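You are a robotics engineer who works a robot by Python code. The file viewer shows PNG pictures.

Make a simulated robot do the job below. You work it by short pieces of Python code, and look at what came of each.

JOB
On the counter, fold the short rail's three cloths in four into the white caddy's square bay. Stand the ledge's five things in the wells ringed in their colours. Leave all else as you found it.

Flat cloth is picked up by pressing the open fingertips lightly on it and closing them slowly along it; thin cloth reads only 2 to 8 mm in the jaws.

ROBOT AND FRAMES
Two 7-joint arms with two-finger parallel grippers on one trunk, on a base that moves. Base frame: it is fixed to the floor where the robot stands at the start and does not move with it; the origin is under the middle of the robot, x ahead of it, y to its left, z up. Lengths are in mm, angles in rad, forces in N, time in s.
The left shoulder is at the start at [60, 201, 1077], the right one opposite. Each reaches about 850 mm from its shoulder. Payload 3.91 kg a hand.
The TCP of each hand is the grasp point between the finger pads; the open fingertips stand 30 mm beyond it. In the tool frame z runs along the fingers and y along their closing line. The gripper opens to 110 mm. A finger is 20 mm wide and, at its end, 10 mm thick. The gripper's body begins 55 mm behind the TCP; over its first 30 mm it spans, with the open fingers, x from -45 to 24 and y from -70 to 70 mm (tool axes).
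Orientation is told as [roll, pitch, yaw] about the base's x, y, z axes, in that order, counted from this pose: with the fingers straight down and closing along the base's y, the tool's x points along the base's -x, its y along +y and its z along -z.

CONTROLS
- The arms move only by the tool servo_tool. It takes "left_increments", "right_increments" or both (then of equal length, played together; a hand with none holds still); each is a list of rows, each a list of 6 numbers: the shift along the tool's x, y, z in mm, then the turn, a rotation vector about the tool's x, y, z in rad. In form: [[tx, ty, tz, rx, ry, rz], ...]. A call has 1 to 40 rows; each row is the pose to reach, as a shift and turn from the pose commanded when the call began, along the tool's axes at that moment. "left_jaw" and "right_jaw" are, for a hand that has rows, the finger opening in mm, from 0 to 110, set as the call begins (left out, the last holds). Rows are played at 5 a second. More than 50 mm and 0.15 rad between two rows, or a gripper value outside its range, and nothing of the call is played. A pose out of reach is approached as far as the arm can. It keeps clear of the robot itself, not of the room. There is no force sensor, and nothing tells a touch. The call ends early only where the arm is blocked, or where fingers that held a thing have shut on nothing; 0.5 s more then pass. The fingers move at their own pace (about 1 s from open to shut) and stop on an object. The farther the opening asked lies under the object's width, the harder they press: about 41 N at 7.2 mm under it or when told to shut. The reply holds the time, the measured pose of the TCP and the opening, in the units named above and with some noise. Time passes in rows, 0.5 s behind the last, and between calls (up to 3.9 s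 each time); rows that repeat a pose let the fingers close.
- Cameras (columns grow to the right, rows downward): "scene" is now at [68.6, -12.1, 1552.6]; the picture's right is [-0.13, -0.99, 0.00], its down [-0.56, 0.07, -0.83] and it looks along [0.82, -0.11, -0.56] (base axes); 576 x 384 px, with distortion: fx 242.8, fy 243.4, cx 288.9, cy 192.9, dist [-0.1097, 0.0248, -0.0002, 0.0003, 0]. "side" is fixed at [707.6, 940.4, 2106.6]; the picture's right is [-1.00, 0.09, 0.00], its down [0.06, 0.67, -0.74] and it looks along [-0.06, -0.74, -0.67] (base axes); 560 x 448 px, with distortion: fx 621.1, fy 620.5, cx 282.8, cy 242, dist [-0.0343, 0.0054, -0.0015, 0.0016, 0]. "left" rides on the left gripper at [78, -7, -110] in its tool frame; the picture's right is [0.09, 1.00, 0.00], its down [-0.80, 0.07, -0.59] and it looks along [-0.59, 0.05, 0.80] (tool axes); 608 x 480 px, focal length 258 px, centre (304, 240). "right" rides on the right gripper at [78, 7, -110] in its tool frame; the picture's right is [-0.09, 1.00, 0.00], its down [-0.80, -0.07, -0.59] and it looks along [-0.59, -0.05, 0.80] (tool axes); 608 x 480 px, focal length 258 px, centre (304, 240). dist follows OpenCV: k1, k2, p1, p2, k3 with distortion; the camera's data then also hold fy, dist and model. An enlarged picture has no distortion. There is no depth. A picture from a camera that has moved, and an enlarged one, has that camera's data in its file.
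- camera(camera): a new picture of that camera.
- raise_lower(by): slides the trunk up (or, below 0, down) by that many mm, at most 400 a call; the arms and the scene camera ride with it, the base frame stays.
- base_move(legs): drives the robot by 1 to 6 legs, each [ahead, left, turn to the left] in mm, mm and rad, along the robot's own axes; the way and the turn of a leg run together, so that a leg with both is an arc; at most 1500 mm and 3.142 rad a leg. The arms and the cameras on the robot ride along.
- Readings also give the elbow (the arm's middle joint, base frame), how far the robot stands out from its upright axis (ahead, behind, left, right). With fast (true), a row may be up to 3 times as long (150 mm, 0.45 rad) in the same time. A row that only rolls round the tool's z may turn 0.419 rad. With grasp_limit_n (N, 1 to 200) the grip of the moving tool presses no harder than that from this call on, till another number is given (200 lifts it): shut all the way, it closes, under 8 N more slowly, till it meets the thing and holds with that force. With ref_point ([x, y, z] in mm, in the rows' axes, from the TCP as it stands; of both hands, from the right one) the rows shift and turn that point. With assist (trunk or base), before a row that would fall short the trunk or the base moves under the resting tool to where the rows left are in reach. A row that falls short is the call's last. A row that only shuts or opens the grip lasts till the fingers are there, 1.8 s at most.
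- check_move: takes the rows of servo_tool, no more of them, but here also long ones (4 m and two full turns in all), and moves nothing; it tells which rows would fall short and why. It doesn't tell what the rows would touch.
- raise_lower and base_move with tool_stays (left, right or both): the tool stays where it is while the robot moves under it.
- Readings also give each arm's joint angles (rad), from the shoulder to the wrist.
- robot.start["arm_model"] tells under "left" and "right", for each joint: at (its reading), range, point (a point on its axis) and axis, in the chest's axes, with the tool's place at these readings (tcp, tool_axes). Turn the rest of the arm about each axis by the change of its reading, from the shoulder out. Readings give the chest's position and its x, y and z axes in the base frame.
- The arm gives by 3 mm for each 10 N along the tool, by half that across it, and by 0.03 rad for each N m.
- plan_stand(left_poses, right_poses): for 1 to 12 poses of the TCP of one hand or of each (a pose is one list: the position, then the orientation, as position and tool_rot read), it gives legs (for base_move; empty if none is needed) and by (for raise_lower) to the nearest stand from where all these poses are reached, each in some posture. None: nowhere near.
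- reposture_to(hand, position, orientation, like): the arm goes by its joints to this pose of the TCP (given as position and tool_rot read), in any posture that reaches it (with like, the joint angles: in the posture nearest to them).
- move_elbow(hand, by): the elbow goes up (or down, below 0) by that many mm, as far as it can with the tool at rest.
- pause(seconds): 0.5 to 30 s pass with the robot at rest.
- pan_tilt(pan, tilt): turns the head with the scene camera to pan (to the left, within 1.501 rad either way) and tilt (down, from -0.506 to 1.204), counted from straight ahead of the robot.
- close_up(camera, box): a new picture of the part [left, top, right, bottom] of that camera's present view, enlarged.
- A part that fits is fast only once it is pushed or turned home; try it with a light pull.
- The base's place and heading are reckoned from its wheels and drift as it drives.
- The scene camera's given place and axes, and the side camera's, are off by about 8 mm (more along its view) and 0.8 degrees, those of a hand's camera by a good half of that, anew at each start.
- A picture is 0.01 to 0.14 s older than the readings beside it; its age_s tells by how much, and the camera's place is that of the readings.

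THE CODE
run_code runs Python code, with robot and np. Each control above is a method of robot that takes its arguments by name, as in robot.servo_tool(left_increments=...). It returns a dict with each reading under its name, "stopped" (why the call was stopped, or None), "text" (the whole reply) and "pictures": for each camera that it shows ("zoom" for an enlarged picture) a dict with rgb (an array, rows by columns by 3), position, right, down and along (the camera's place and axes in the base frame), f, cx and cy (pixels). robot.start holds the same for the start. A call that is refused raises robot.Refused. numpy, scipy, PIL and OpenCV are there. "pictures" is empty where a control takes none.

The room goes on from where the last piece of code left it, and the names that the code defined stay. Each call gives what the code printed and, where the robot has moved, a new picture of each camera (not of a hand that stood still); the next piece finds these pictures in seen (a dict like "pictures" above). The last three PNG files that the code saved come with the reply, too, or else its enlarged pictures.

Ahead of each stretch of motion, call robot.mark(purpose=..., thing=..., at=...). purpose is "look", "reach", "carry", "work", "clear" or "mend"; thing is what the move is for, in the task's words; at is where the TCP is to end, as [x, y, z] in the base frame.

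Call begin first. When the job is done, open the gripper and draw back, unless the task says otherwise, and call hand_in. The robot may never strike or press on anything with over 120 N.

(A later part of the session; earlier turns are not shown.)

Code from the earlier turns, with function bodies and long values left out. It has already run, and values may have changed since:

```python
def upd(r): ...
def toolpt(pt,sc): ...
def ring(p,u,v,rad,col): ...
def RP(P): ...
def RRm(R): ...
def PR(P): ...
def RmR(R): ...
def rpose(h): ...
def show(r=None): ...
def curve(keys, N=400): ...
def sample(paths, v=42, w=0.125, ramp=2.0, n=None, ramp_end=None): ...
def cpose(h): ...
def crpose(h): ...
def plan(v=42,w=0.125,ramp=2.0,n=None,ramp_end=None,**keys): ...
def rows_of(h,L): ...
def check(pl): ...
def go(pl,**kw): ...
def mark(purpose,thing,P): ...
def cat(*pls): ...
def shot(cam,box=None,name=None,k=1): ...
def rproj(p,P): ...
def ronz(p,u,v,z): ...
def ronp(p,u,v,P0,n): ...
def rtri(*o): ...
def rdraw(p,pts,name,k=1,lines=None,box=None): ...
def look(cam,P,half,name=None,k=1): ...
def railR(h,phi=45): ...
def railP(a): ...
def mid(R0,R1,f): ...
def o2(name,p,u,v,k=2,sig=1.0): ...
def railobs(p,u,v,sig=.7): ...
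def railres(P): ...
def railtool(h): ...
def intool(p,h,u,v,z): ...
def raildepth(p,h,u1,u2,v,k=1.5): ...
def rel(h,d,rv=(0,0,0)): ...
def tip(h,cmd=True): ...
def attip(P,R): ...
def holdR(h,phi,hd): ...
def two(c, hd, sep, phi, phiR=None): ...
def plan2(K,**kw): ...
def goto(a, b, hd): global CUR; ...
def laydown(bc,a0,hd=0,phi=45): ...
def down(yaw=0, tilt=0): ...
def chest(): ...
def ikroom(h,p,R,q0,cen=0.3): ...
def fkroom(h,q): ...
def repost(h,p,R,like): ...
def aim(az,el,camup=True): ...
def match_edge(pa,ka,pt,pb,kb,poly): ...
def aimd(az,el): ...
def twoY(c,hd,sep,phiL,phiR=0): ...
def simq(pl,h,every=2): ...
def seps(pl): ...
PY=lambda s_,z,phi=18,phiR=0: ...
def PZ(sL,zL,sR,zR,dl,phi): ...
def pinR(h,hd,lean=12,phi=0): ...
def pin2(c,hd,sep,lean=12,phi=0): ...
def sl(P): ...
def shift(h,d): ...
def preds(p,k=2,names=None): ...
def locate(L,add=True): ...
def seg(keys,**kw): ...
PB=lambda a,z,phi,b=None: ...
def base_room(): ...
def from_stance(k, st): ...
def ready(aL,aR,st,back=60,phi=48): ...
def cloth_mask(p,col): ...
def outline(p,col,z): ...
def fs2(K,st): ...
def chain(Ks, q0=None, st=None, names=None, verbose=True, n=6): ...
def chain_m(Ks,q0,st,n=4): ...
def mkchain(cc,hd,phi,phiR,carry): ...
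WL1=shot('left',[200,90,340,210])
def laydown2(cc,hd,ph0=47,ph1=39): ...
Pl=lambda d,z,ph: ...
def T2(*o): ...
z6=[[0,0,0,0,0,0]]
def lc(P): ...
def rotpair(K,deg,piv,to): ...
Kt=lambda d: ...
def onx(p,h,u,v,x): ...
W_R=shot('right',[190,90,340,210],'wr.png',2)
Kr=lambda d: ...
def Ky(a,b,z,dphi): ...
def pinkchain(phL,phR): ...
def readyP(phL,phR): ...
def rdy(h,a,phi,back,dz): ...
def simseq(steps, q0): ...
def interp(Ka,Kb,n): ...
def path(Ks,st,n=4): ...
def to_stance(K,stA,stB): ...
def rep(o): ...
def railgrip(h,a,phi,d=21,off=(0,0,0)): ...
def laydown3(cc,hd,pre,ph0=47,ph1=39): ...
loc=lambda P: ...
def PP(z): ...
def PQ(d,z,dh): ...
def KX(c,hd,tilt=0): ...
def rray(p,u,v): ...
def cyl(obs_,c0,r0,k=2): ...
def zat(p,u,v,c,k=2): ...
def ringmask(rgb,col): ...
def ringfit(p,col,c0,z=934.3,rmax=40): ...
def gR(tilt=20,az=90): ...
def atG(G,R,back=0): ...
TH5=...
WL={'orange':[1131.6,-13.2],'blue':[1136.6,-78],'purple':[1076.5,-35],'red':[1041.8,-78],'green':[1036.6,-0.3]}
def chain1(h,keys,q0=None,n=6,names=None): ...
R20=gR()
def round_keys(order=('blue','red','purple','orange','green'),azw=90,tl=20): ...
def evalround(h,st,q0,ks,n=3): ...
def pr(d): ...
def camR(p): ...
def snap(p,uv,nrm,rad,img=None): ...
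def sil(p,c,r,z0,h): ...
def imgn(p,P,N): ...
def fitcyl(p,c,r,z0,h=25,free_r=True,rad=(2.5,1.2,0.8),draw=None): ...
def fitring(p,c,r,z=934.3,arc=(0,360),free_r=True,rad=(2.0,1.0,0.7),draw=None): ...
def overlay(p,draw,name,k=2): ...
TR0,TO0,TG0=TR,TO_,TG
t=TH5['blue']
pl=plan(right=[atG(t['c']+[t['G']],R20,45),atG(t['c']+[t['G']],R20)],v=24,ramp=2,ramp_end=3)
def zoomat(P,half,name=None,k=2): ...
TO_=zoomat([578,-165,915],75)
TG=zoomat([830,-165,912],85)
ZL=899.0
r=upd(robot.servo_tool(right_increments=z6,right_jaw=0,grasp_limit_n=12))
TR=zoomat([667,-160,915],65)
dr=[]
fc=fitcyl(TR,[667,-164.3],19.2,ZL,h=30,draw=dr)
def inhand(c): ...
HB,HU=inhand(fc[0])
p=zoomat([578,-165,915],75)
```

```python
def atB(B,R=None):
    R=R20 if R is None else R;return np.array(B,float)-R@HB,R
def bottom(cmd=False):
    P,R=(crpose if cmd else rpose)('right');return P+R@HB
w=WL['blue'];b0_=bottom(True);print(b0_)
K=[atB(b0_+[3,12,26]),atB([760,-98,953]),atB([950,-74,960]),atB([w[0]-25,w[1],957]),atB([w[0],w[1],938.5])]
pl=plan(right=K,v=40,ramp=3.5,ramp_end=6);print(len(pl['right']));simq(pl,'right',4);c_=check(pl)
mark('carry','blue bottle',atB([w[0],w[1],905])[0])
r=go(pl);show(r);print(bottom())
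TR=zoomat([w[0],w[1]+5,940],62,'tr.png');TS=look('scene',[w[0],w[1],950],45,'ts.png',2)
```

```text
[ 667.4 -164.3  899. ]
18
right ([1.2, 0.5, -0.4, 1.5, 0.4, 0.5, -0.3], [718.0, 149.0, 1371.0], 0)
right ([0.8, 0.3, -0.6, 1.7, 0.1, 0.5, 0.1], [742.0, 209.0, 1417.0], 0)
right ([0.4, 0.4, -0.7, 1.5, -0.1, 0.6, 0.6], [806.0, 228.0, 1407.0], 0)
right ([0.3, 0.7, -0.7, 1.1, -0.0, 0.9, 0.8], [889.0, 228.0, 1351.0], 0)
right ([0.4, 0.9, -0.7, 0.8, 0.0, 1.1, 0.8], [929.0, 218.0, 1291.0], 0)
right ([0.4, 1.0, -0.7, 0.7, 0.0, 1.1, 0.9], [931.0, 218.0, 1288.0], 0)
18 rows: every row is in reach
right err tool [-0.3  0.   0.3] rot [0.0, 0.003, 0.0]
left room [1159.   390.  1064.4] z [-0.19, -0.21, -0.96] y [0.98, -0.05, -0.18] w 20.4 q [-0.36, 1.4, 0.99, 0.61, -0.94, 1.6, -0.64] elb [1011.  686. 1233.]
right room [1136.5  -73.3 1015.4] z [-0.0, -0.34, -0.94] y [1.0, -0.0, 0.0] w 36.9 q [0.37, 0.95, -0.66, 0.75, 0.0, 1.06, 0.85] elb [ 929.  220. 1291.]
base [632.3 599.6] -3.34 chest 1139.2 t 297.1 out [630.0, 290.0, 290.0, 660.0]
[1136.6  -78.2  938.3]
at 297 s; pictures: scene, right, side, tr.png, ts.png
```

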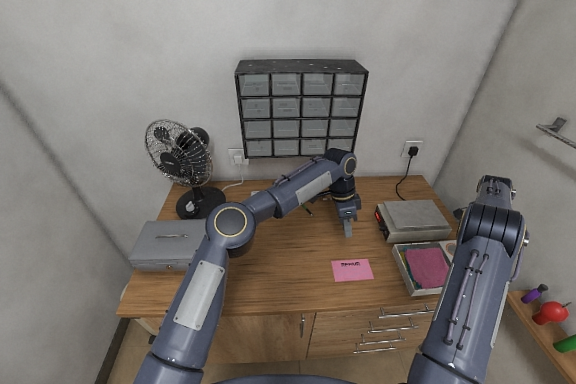

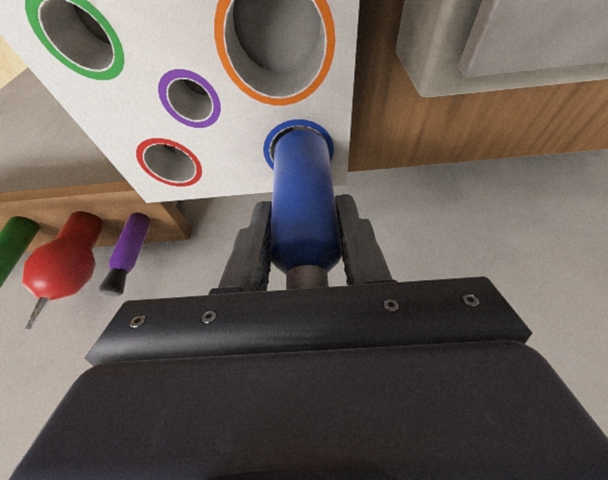

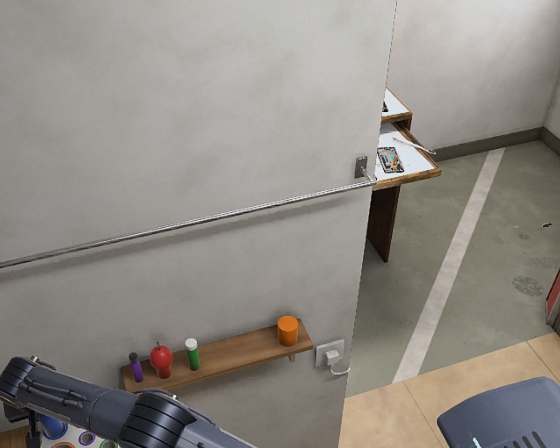

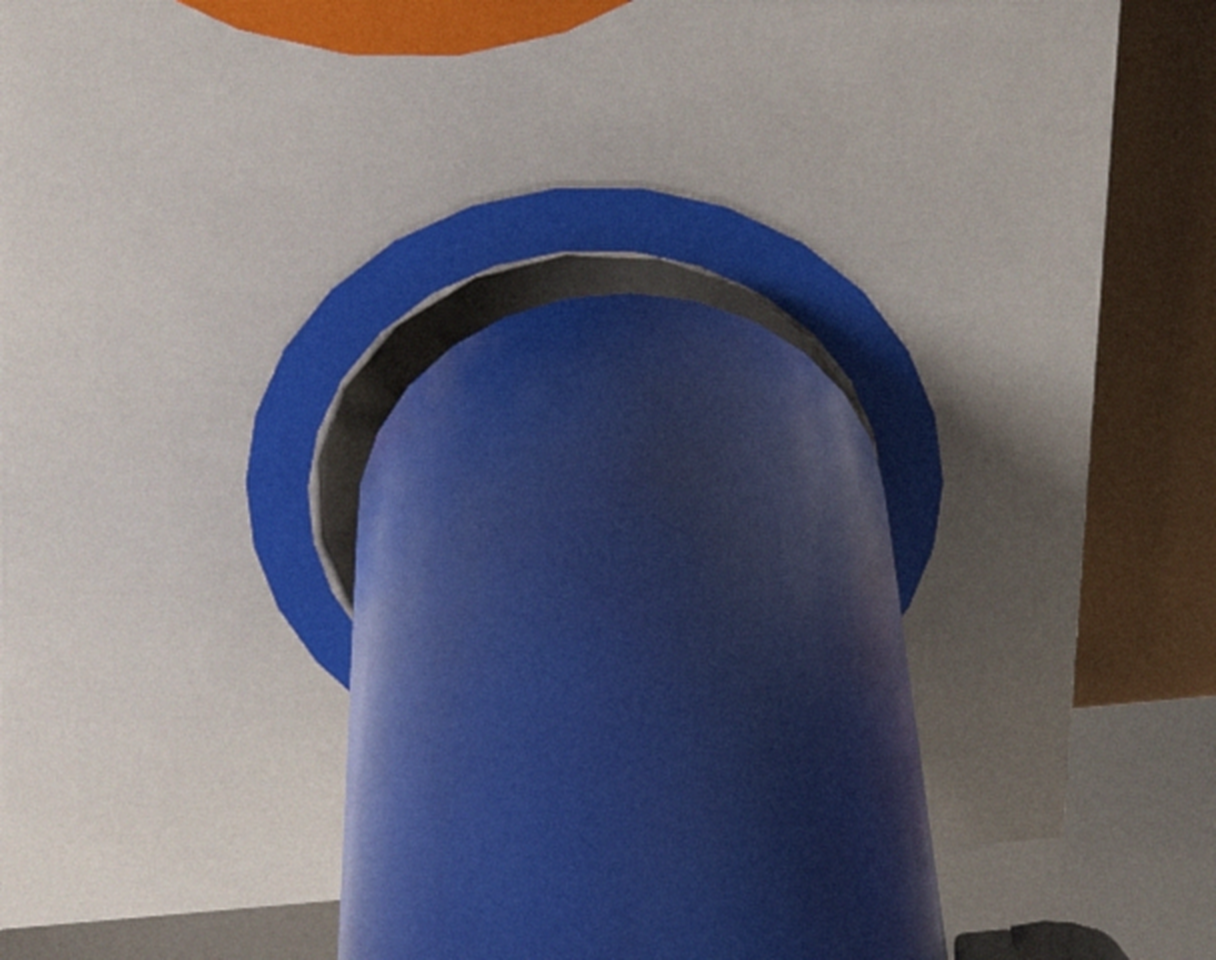

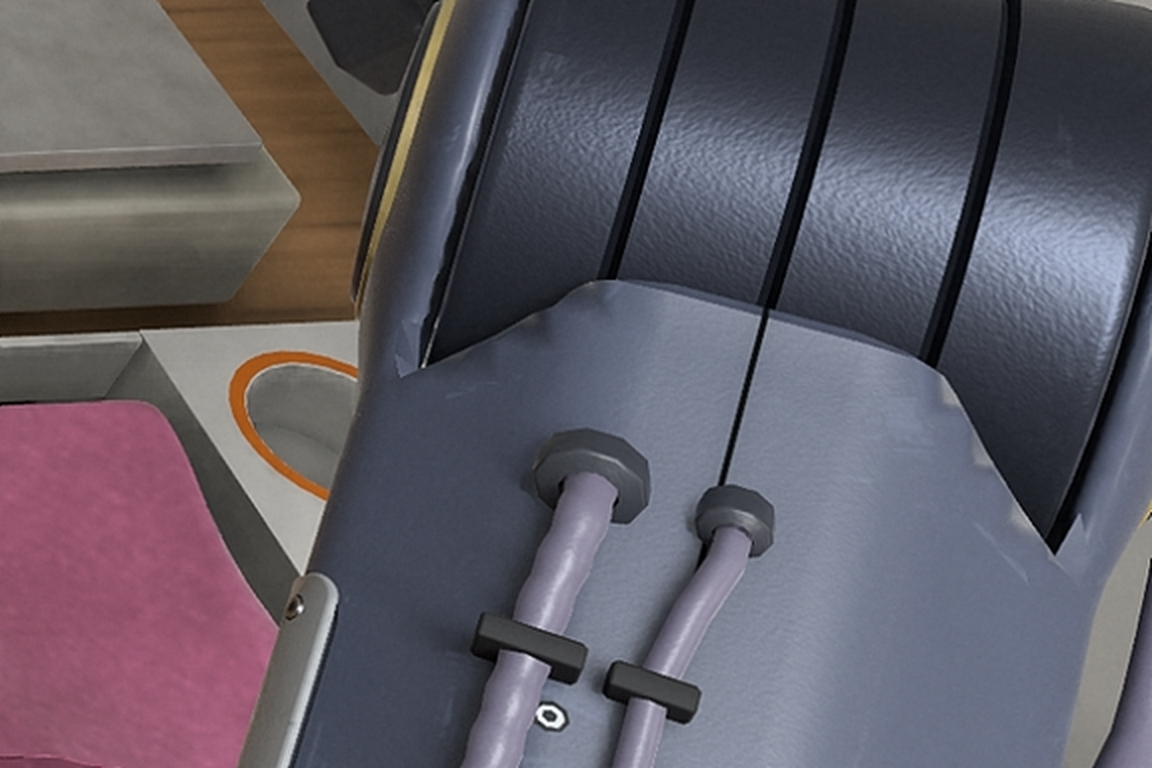

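```python
RO={'orange':29.95,'blue':24.95,'purple':17.0,'red':21.9,'green':19.3}
Zs={c:zoomat(WL[c]+[934],{'orange':85,'blue':62,'purple':55,'red':55,'green':75}[c]) for c in WL}
arcs={'orange':(170,370),'blue':(-25,205),'purple':(0,360),'red':(0,360),'green':(150,420)}
for z in(933,934.3,935.6):
    F={c:fitring(Zs[c],np.array(WL[c])+[-1.5,0.5],RO[c],z,arcs[c],rad=(2.5,1.2,0.7)) for c in WL}
    print(z,{c:(F[c][0].tolist(),float(F[c][1]),F[c][2]) for c in F})
    print('   d blue-green %.2f blue-red %.2f orange-red %.2f'%tuple(np.linalg.norm(F[a][0]-F[b][0]) for a,b in(('blue','green'),('blue','red'),('orange','red'))))
for nm,p in(('W_R',W_R),('WL1',WL1),('SD5',None)):
    pass
print('ref blue-green',np.hypot(1138.1-1037.6,77.7+.3),np.hypot(1136.4-1036.9,78.4-.7),'blue-red',1138.1-1042.8,1136.3-1041.8,'orange-red',np.hypot(1132.8-1042.8,77.8-12.5),np.hypot(1131.3-1041.8,78.1-13.1))
B=bottom();dr=[];print(B,fitcyl(TR,B[:2],18.93,B[2],h=30,rad=(1.0,0.6),draw=dr));fitring(TR,F['blue'][0],24.95,934.3,arcs['blue'],draw=dr);overlay(TR,dr,'tr.png')
```

```text
933 {'orange': ([1129.67, -14.84], 30.32, 0.05), 'blue': ([1134.64, -80.39], 25.37, 0.05), 'purple': ([1074.28, -36.94], 17.35, 0.02), 'red': ([1039.01, -80.19], 22.31, 0.04), 'green': ([1034.11, -1.66], 19.3, 0.03)}
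   d blue-green 127.69 blue-red 95.63 orange-red 111.76
934.3 {'orange': ([1129.78, -14.4], 30.07, 0.04), 'blue': ([1134.71, -79.4], 25.16, 0.05), 'purple': ([1074.85, -36.32], 17.21, 0.03), 'red': ([1039.87, -79.21], 22.13, 0.04), 'green': ([1035.01, -1.32], 19.14, 0.03)}
   d blue-green 126.64 blue-red 94.84 orange-red 110.83
935.6 {'orange': ([1129.89, -13.96], 29.81, 0.04), 'blue': ([1134.78, -78.42], 24.95, 0.04), 'purple': ([1075.42, -35.69], 17.07, 0.03), 'red': ([1040.73, -78.23], 21.94, 0.04), 'green': ([1035.91, -0.99], 18.98, 0.03)}
   d blue-green 125.58 blue-red 94.05 orange-red 109.91
ref blue-green 127.21733372461475 126.24397015303344 blue-red 95.29999999999995 94.5 orange-red 111.19392969042869 110.61306432786319
[1136.6  -78.2  938.3] (array([1136.6,  -78.2]), np.float64(18.93), 0.06)
at 297 s; pictures: tr.png
```

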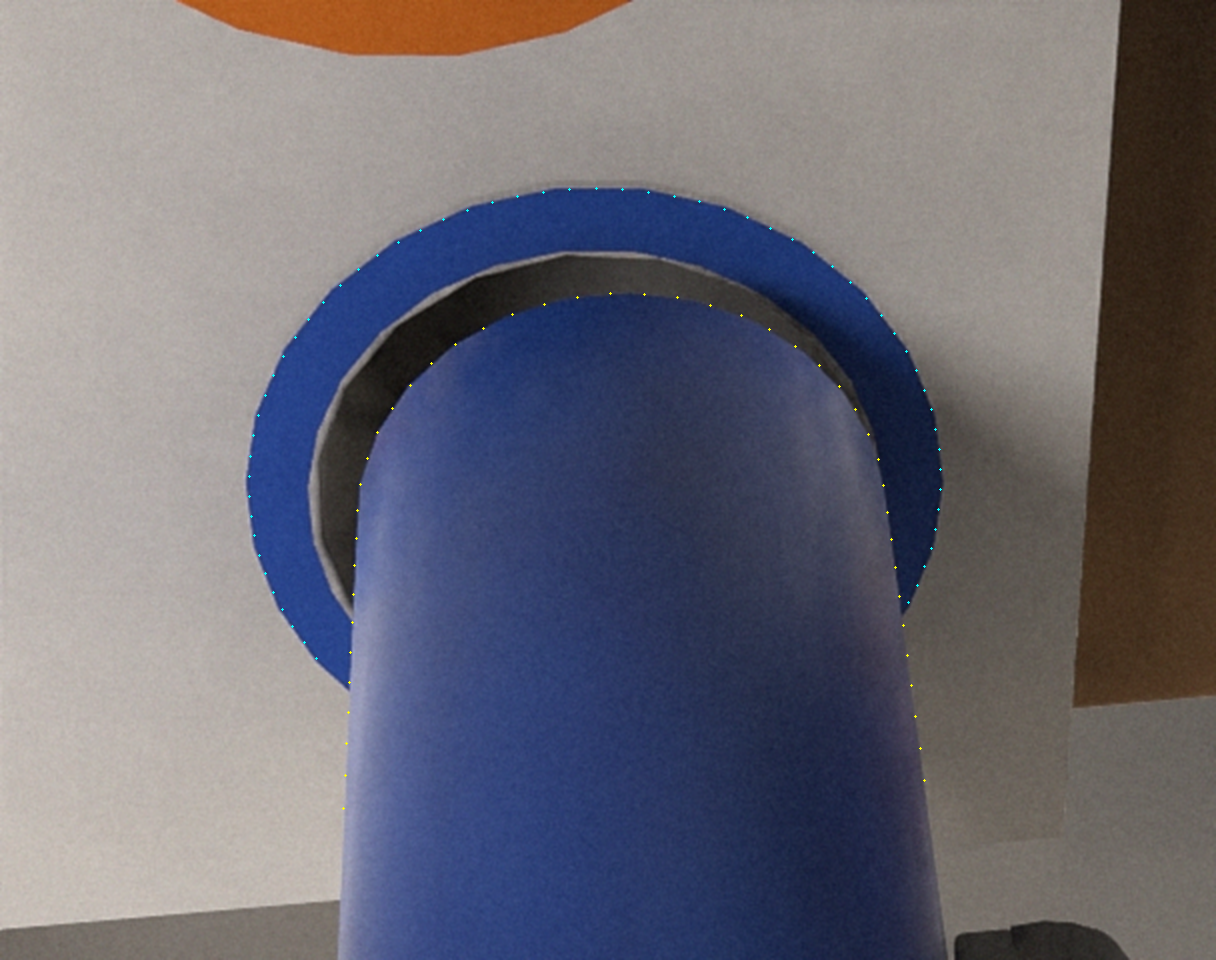

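```python
F={c:fitring(Zs[c],np.array(WL[c])+[-1.5,-1],RO[c],934.5,arcs[c],rad=(2.0,1.0,0.7)) for c in WL};WL={c:F[c][0].tolist() for c in F};print(WL)
print('floor',[ (z,round(np.linalg.norm(ronz(W_R,440/2,659/2,z)[:2]-[1131.3,-13.1]),1)) for z in(902,904,906,908)],[ (z,round(np.linalg.norm(ronz(W_R,385/2,346/2,z)[:2]-[1136.3,-77.8]),1)) for z in(902,904,906,908)])
def insert(w,zfloor=905.5):
    Bm=bottom();Bc=bottom(True);d=np.array(w)-Bm[:2];R=crpose('right')[1];off=Bc[2]-Bm[2]
    T=lambda z:atB([Bc[0]+d[0],Bc[1]+d[1],z+off],R)
    r=go({'right':[T(Bm[2]-0.7),T(935.8),T(934),T(931),T(928)]})
    B=bottom();print('stage 1',B.round(1))
    if B[2]>929.2: return r,False
    zs=np.linspace(928,zfloor,6)[1:];zs[-2]=zfloor+2.5
    r=go({'right':[T(z) for z in zs]});print('stage 2',bottom().round(1))
    return r,True
r,ok=insert(WL['blue'],906.0)
TR=zoomat(WL['blue']+[945],75,'tr.png')
```

```text
{'orange': [1129.8, -14.33], 'blue': [1134.73, -79.26], 'purple': [1074.94, -36.22], 'red': [1040.0, -79.06], 'green': [1035.15, -1.27]}
floor [(902, np.float64(24.8)), (904, np.float64(24.2)), (906, np.float64(23.7)), (908, np.float64(23.2))] [(902, np.float64(20.7)), (904, np.float64(20.0)), (906, np.float64(19.3)), (908, np.float64(18.6))]
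right err tool [-0.9 -0.3  0.3] rot [0.0, 0.003, 0.0]
stage 1 [1134.4  -79.8  928.2]
right err tool [-0.9 -0.1  0.6] rot [0.0, 0.003, 0.0]
stage 2 [1134.6  -79.9  905.9]
at 300 s; pictures: scene, right, side, tr.png
```

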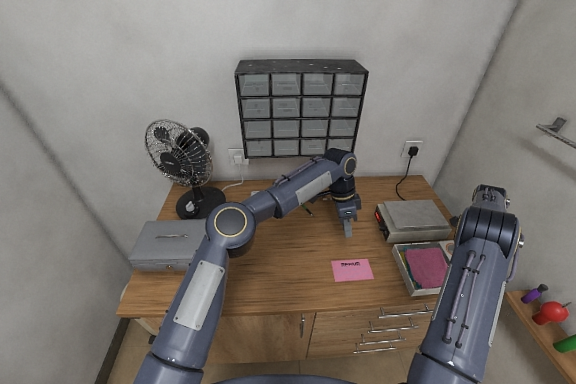

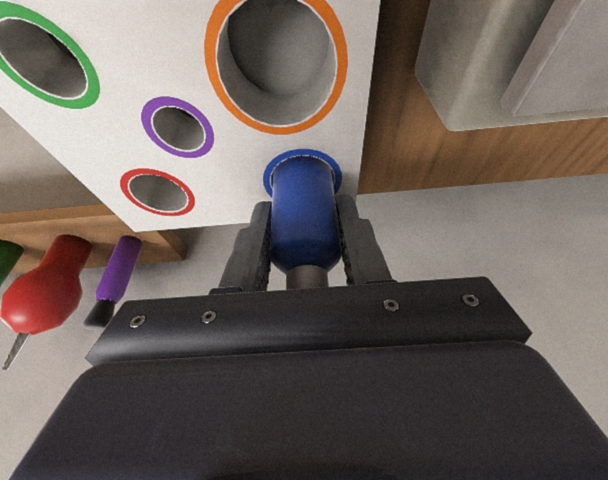

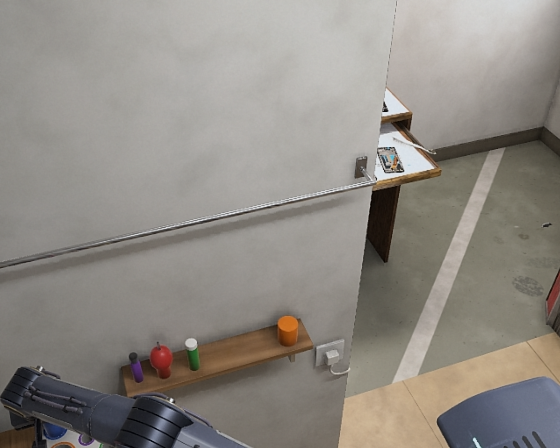

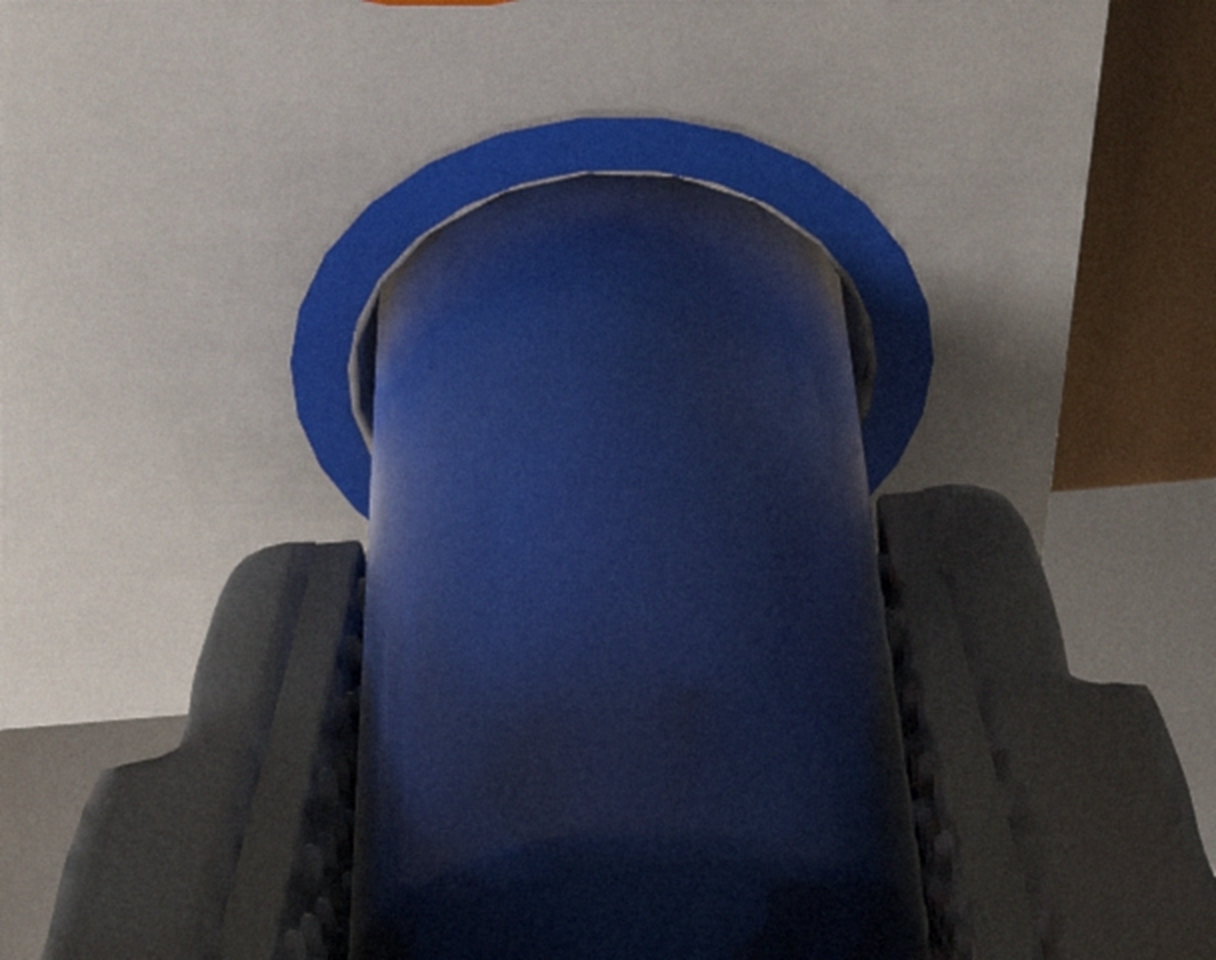

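```python
TH5['red']['c']=[887.6,-169.3];t=TH5['red']
p,R=crpose('right')
hold={'right':[(p,R)]*3}
K=[(p-45*R[:,2],R),(p-84*R[:,2]+[-22,0,0],R),atG([980,-105,1050],R20),atG(t['c']+[t['G']],R20,84)]
pl=cat(hold,plan(right=K,v=36,ramp=2.5,ramp_end=3));print(len(pl['right']),[(p+30*R[:,2]).round().tolist() for p,R in pl['right'][2:]])
mark('reach','red blower',atG(t['c']+[t['G']],R20)[0])
r=go(pl,right_jaw=59);show(r)
TR=zoomat([888,-165,925],65);dr=[];print('red',fitcyl(TR,t['c'],16.05,ZL,h=22,draw=dr));overlay(TR,dr,'tr.png')
TP=zoomat([947,-170,925],65);dr=[];print('purple',fitcyl(TP,[946.5,-173.5],11.2,ZL,h=45,draw=dr));overlay(TP,dr,'tp.png')
TG=zoomat([816,-165,925],65);print('green',fitcyl(TG,[815.5,-165.8],13.1,ZL,h=50))
```

```text
15 [[1135.0, -84.0, 955.0], [1135.0, -82.0, 962.0], [1133.0, -75.0, 981.0], [1126.0, -64.0, 1012.0], [1098.0, -64.0, 1030.0], [1066.0, -75.0, 1034.0], [1033.0, -88.0, 1035.0], [1001.0, -101.0, 1034.0], [969.0, -114.0, 1032.0], [936.0, -127.0, 1029.0], [909.0, -137.0, 1026.0], [893.0, -144.0, 1024.0], [888.0, -146.0, 1023.0]]
right err tool [-0.7 -0.9  0.5] rot [0.001, 0.0, -0.001]
left room [1159.   390.1 1064.3] z [-0.19, -0.21, -0.96] y [0.98, -0.05, -0.18] w 20.4 q [-0.36, 1.4, 0.99, 0.61, -0.94, 1.6, -0.65] elb [1012.  686. 1233.]
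right room [ 886.7 -136.2 1050.8] z [-0.0, -0.34, -0.94] y [1.0, 0.0, -0.0] w 58.8 q [0.61, 0.49, -0.65, 1.33, 0.02, 0.76, 0.4] elb [ 801.  201. 1389.]
base [632.3 599.6] -3.34 chest 1139.2 t 303.4 out [630.0, 290.0, 290.0, 740.0]
red (array([ 886.2, -169.8]), np.float64(16.12), 0.02)
purple (array([ 945.4, -174.7]), np.float64(11.16), 0.04)
green (array([ 814.5, -166. ]), np.float64(13.08), 0.04)
at 303 s; pictures: scene, right, side, tr.png, tp.png
```

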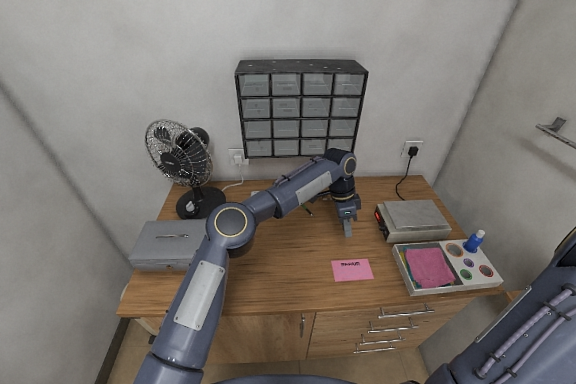

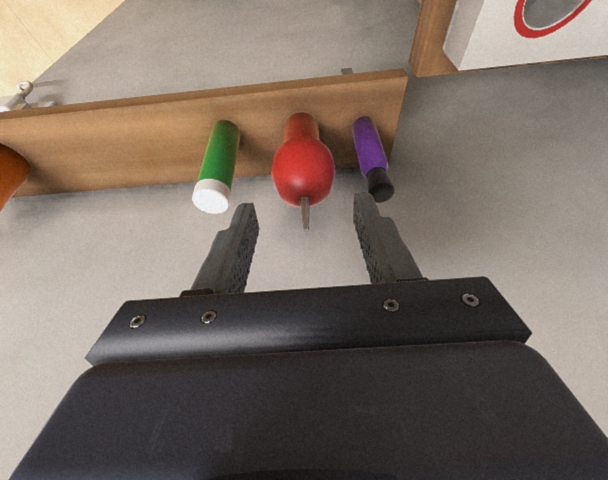

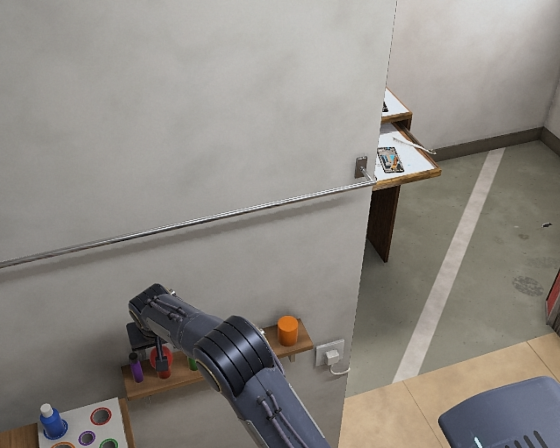

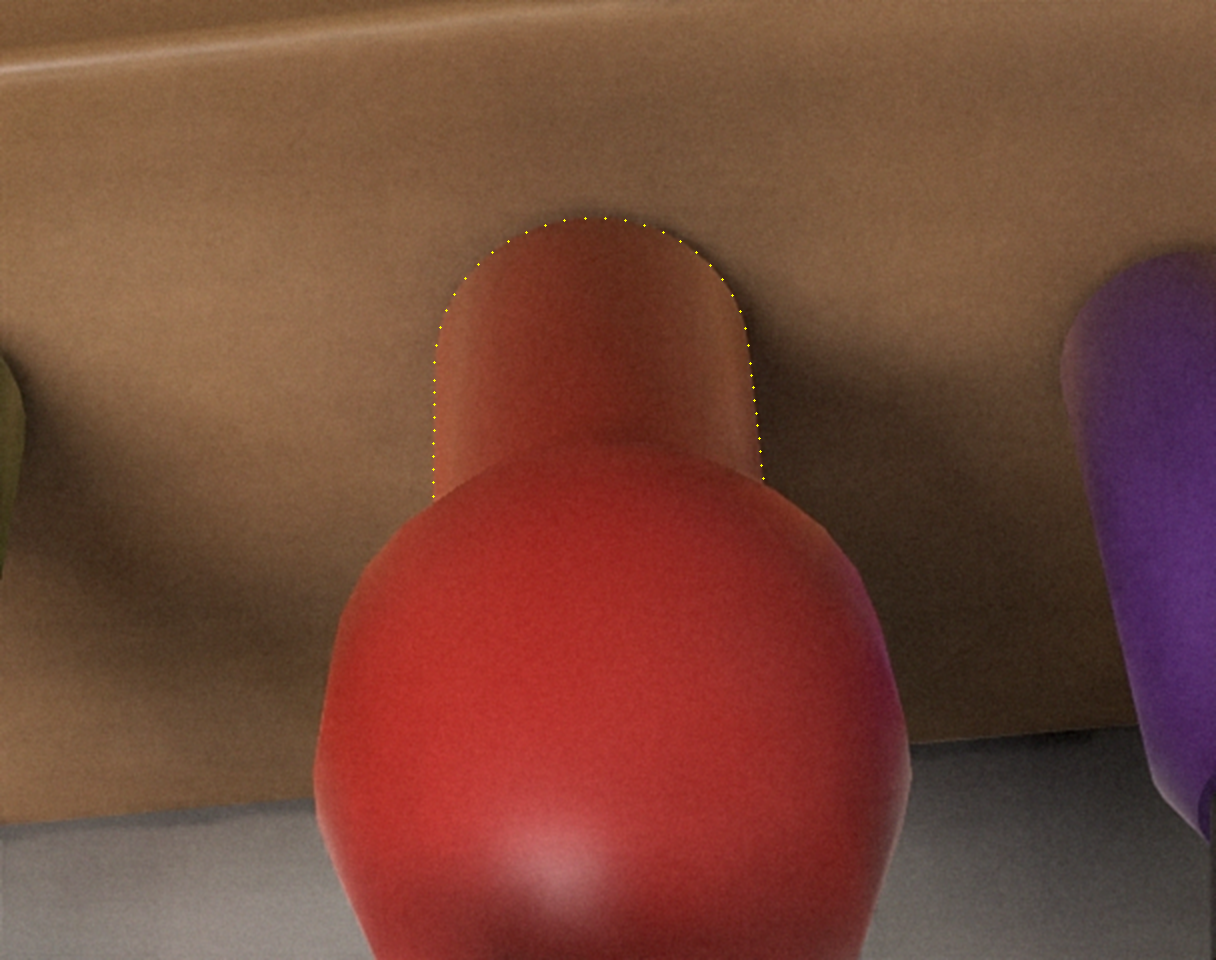

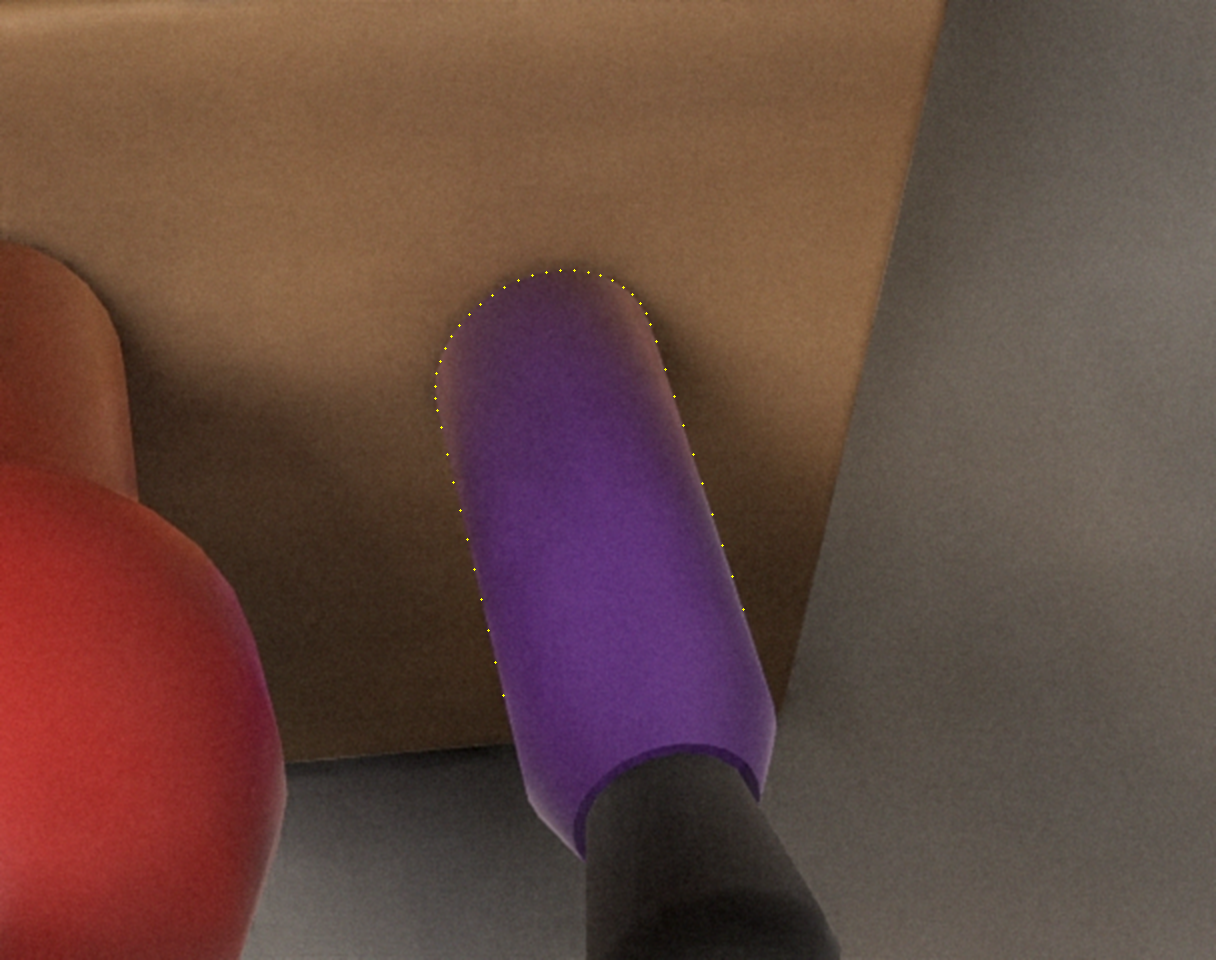

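```python
TH5['red'].update(c=[886.2,-169.8],r=16.1);TH5['purple'].update(c=[945.4,-174.7]);TH5['green'].update(c=[814.5,-166.0],r=13.1);TH5['orange'].update(c=[578.0,-169.4],r=24.15)
print(rpose('right')[0].round(1),crpose('right')[0].round(1))
c=TH5['red']['c'];G=TH5['red']['G']
cc=[c[0]+0.5,c[1]]
pl=plan(right=[atG(cc+[G],R20,45),atG(cc+[G],R20)],v=24,ramp=2,ramp_end=3)
print(len(pl['right']),pl['right'][-1][0].round(1));ck=check(pl);simq(pl,'right')
shot('right',None,'x.png',2)
```

```text
[ 886.7 -136.2 1050.8] [ 887.6 -135.4 1051. ]
7 [ 886.7 -164.7  972.1]
7 rows: every row is in reach
right ([0.6, 0.5, -0.6, 1.3, 0.0, 0.8, 0.4], [804.0, 196.0, 1386.0], 0)
right ([0.7, 0.6, -0.6, 1.3, 0.1, 0.7, 0.4], [813.0, 180.0, 1367.0], 0)
right ([0.7, 0.6, -0.6, 1.3, 0.1, 0.7, 0.4], [821.0, 163.0, 1346.0], 0)
right ([0.8, 0.7, -0.6, 1.2, 0.1, 0.6, 0.3], [823.0, 157.0, 1337.0], 0)
at 303 s; pictures: scene, side, x.png
```

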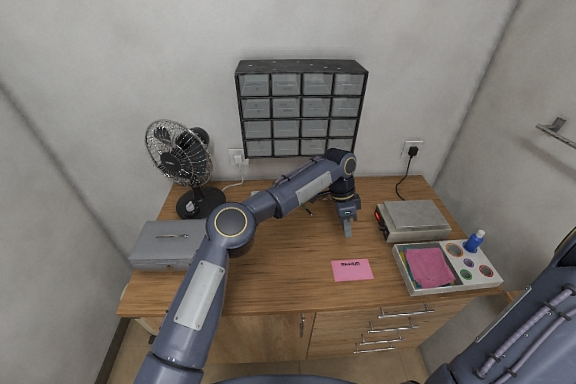

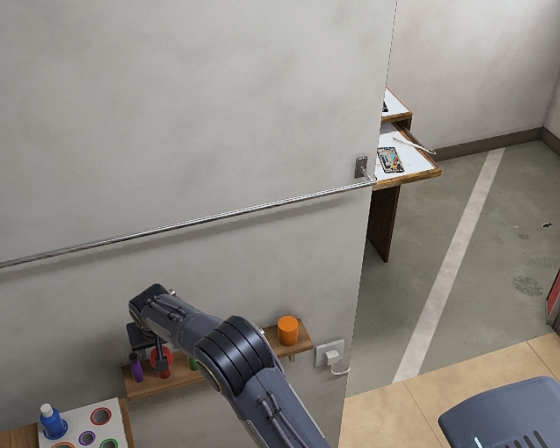

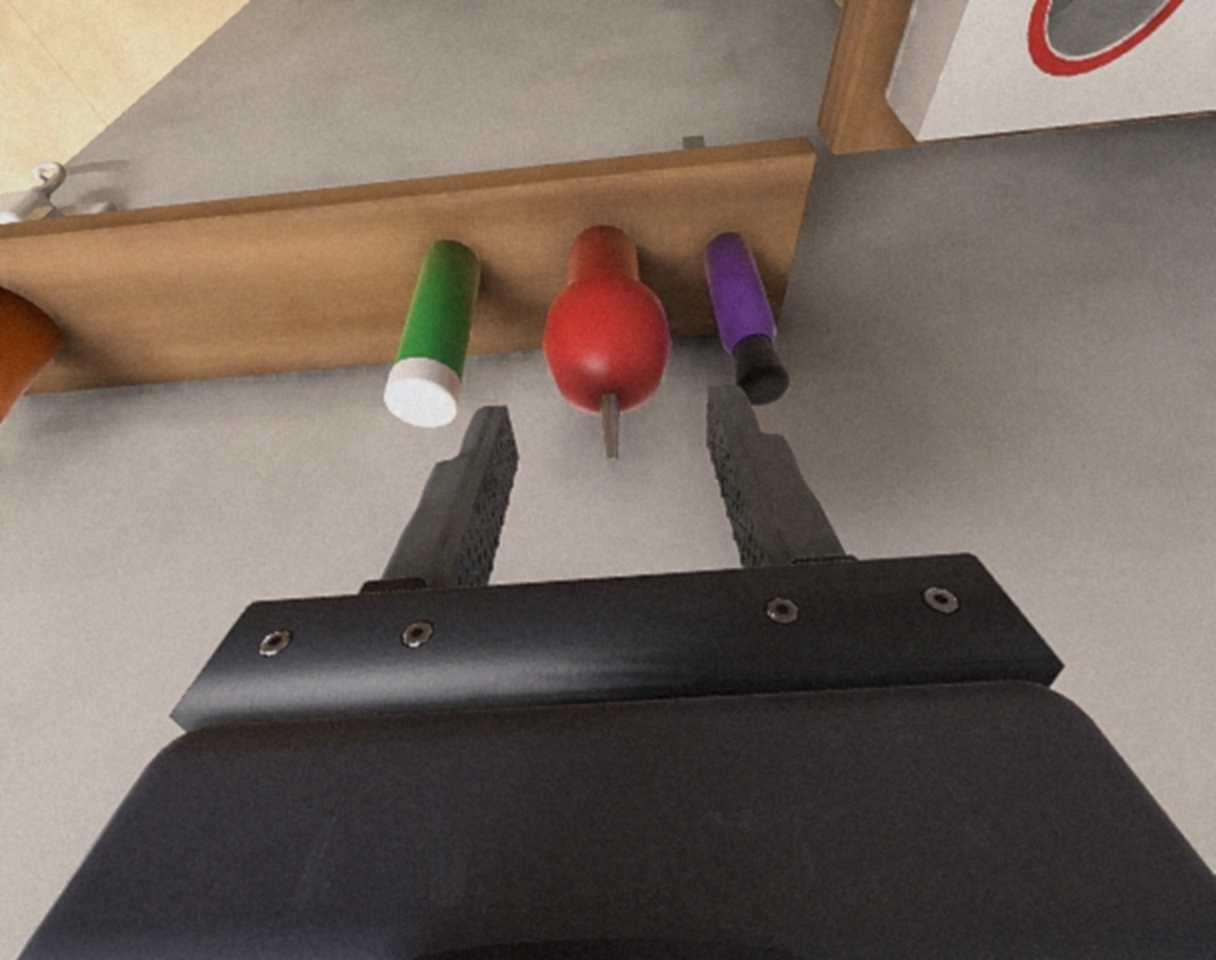

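```python
mark('reach','red blower',pl['right'][-1][0])
r=go(pl);print(r['stopped'],rpose('right')[0].round(1))
p=zoomat(c+[930],95);dr=[]
fc=fitcyl(p,c,16.1,ZL,h=20,draw=dr);print(fc);overlay(p,dr,'x.png')
```

```text
right err tool [-0.6 -0.5  0.5] rot [0.002, 0.0, 0.0]
None [ 886.2 -165.4  971.8]
(array([ 885.9, -169.9]), np.float64(16.17), 0.03)
at 305 s; pictures: scene, right, side, x.png
```

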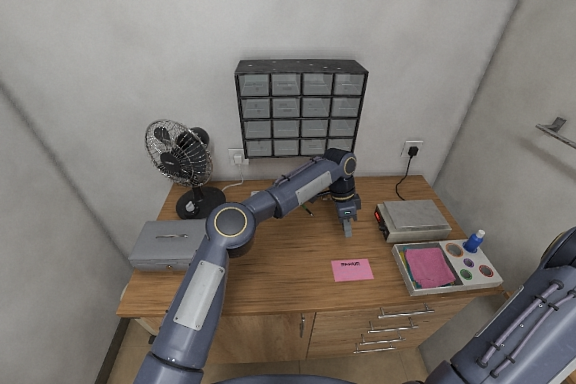

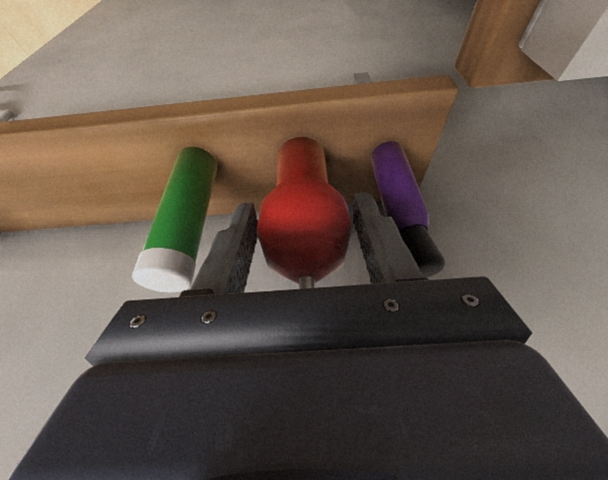

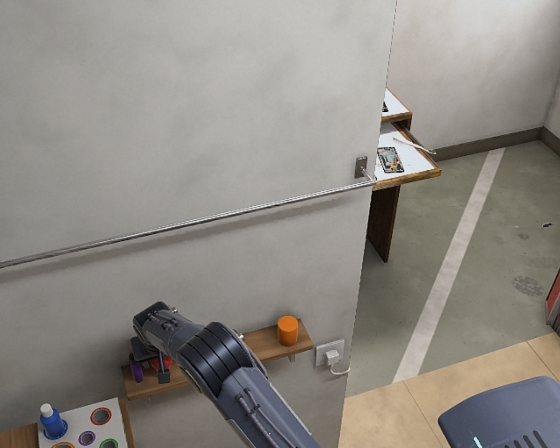

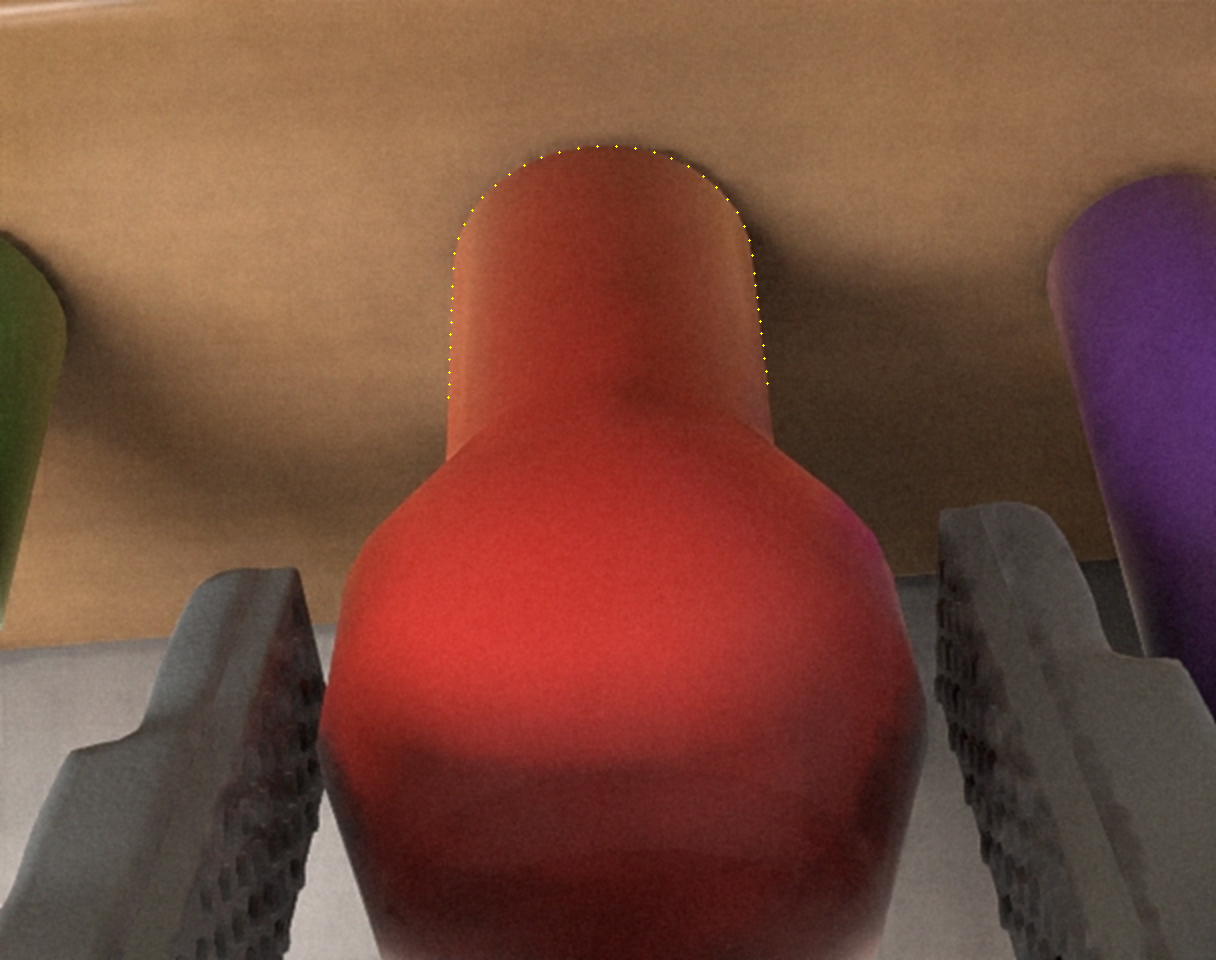

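```python
r=upd(robot.servo_tool(right_increments=z6,right_jaw=0,grasp_limit_n=10));print(r['text'][:500])
p=zoomat(c+[930],95);dr=[]
fc=fitcyl(p,c,16.1,ZL,h=20,draw=dr);print(fc);overlay(p,dr,'x.png')
HB,HU=inhand(fc[0]);print(HB.round(1),HU.round(3),bottom(True).round(1))
```

```text
time: 306.6
left_position: [1020.8, 668.9, 1064.4]
left_tool_rot: [-0.185, -0.216, -1.33]
left_width: 20.4
left_joint angles: [-0.365, 1.403, 0.991, 0.609, -0.939, 1.602, -0.648]
left_elbow: [803.0, 918.0, 1233.0]
right_position: [896.9, 62.7, 972.5]
right_tool_rot: [0.004, -0.346, -1.318]
right_width: 50.7
right_joint angles: [0.763, 0.668, -0.564, 1.243, 0.115, 0.653, 0.333]
right_elbow: [751.0, 360.0, 1339.0]
right joints allow a turn about the tool's z of: [3.142, -3.84]
trunk travel left (d
(array([ 886.4, -170.1]), np.float64(16.2), 0.05)
[20.3  0.1 70.8] [-0.3  0.  -0.9] [ 886.8 -169.8  898.6]
at 307 s; pictures: scene, right, side, x.png
```

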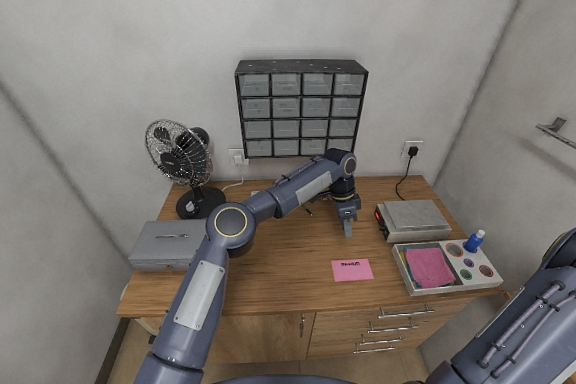

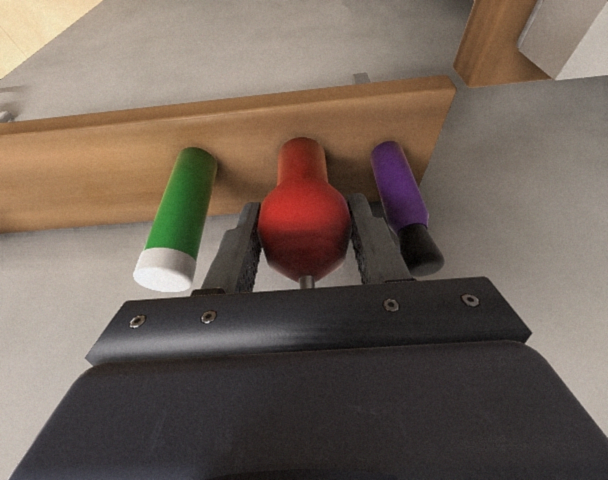

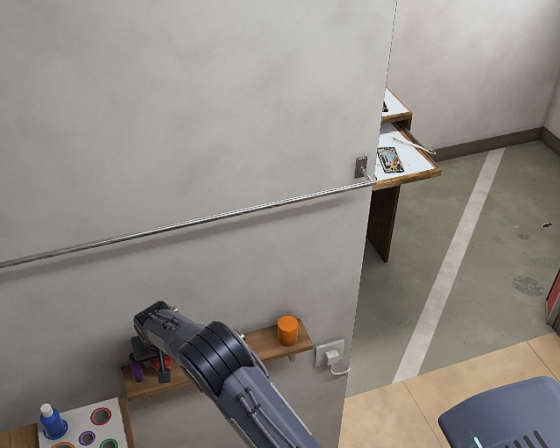

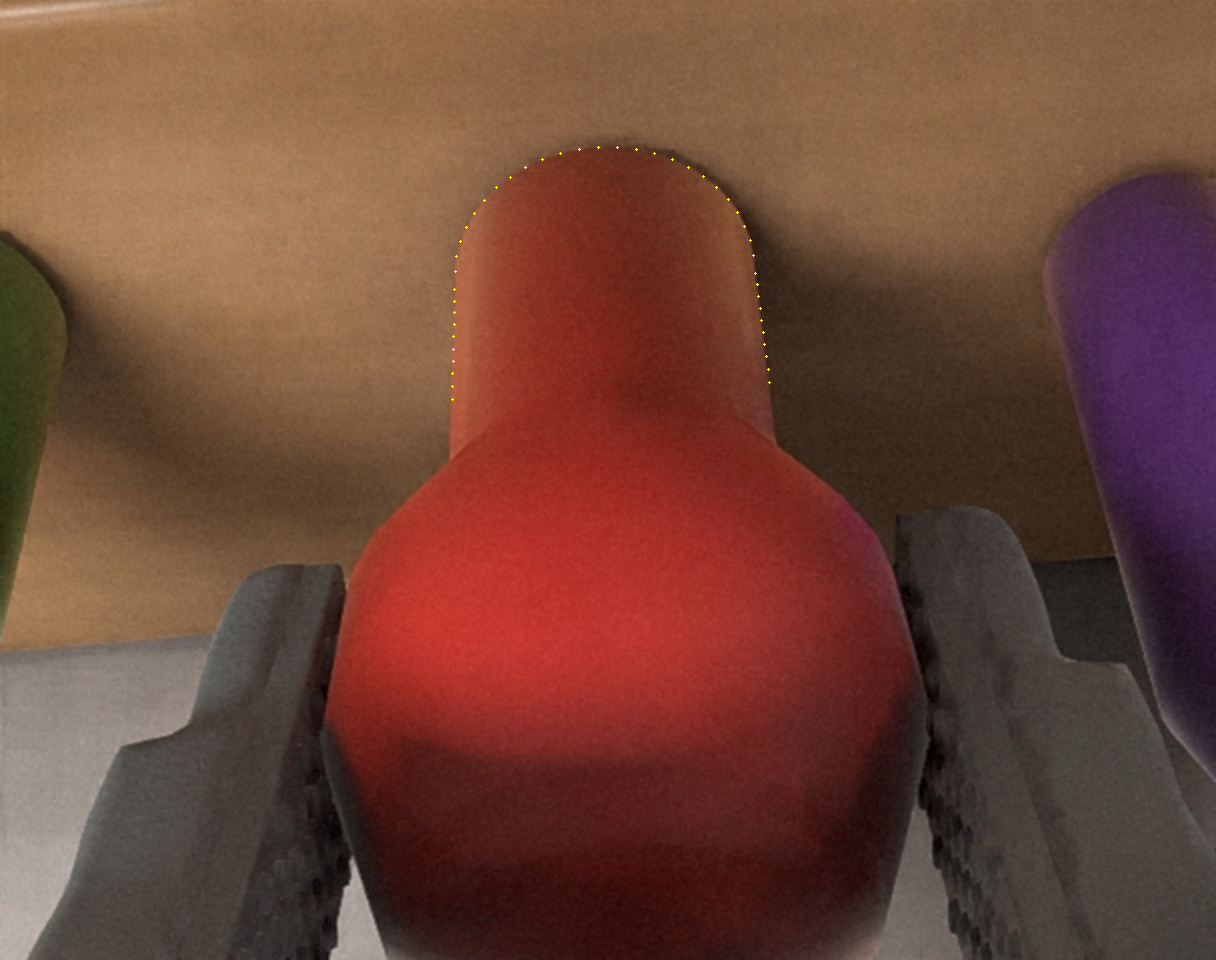

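```python
w=WL['red'];B0=bottom(True)
keys=[atB(B0+[1,12,26]),atB([903,-115,950]),atB([960,-87,958]),atB([w[0]-22,w[1],955]),atB([w[0]+0.5,w[1],938.5])]
pl=plan(right=keys,v=36,ramp=3.5,ramp_end=6)
print([ (p+R@HB).round().tolist() for p,R in pl['right']]);ck=check(pl);simq(pl,'right',3)
if 'every row' in ck['text']:
    mark('carry','red blower',atB(w+[904])[0])
    r=go(pl);print(r['stopped'],r['right_width'],bottom().round(1))
    p=zoomat(w+[940],75);dr=[]
    fr=fitring(p,w,RO['red'],934.5,arc=(-25,205),draw=dr);print('ring',fr)
    B=bottom();fc=fitcyl(p,B[:2],16.2,B[2],h=18,rad=(1.0,0.6),draw=dr);print('cyl',fc,B.round(2))
    overlay(p,dr,'x.png')
```

```text
[[887.0, -168.0, 903.0], [889.0, -159.0, 916.0], [894.0, -142.0, 934.0], [910.0, -116.0, 948.0], [939.0, -97.0, 955.0], [970.0, -87.0, 957.0], [997.0, -82.0, 956.0], [1017.0, -80.0, 951.0], [1030.0, -79.0, 945.0], [1038.0, -79.0, 940.0], [1040.0, -79.0, 938.0]]
11 rows: every row is in reach
right ([0.7, 0.7, -0.6, 1.3, 0.1, 0.7, 0.3], [822.0, 160.0, 1341.0], 0)
right ([0.5, 0.5, -0.7, 1.4, -0.0, 0.7, 0.5], [819.0, 205.0, 1385.0], 0)
right ([0.3, 0.6, -0.7, 1.3, -0.0, 0.8, 0.7], [859.0, 227.0, 1376.0], 0)
right ([0.3, 0.7, -0.7, 1.2, -0.0, 0.8, 0.7], [885.0, 226.0, 1353.0], 0)
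right ([0.3, 0.7, -0.7, 1.2, -0.0, 0.8, 0.7], [887.0, 225.0, 1351.0], 0)
right err tool [-0.   0.5  0.7] rot [0.003, 0.002, -0.001]
None 50.7 [1040.8  -79.2  937.8]
ring (array([1039.6,  -79.1]), np.float64(22.12), 0.04)
cyl (array([1040.8,  -79.2]), np.float64(16.24), 0.06) [1040.8  -79.2  937.8]
at 309 s; pictures: scene, right, side, x.png
```

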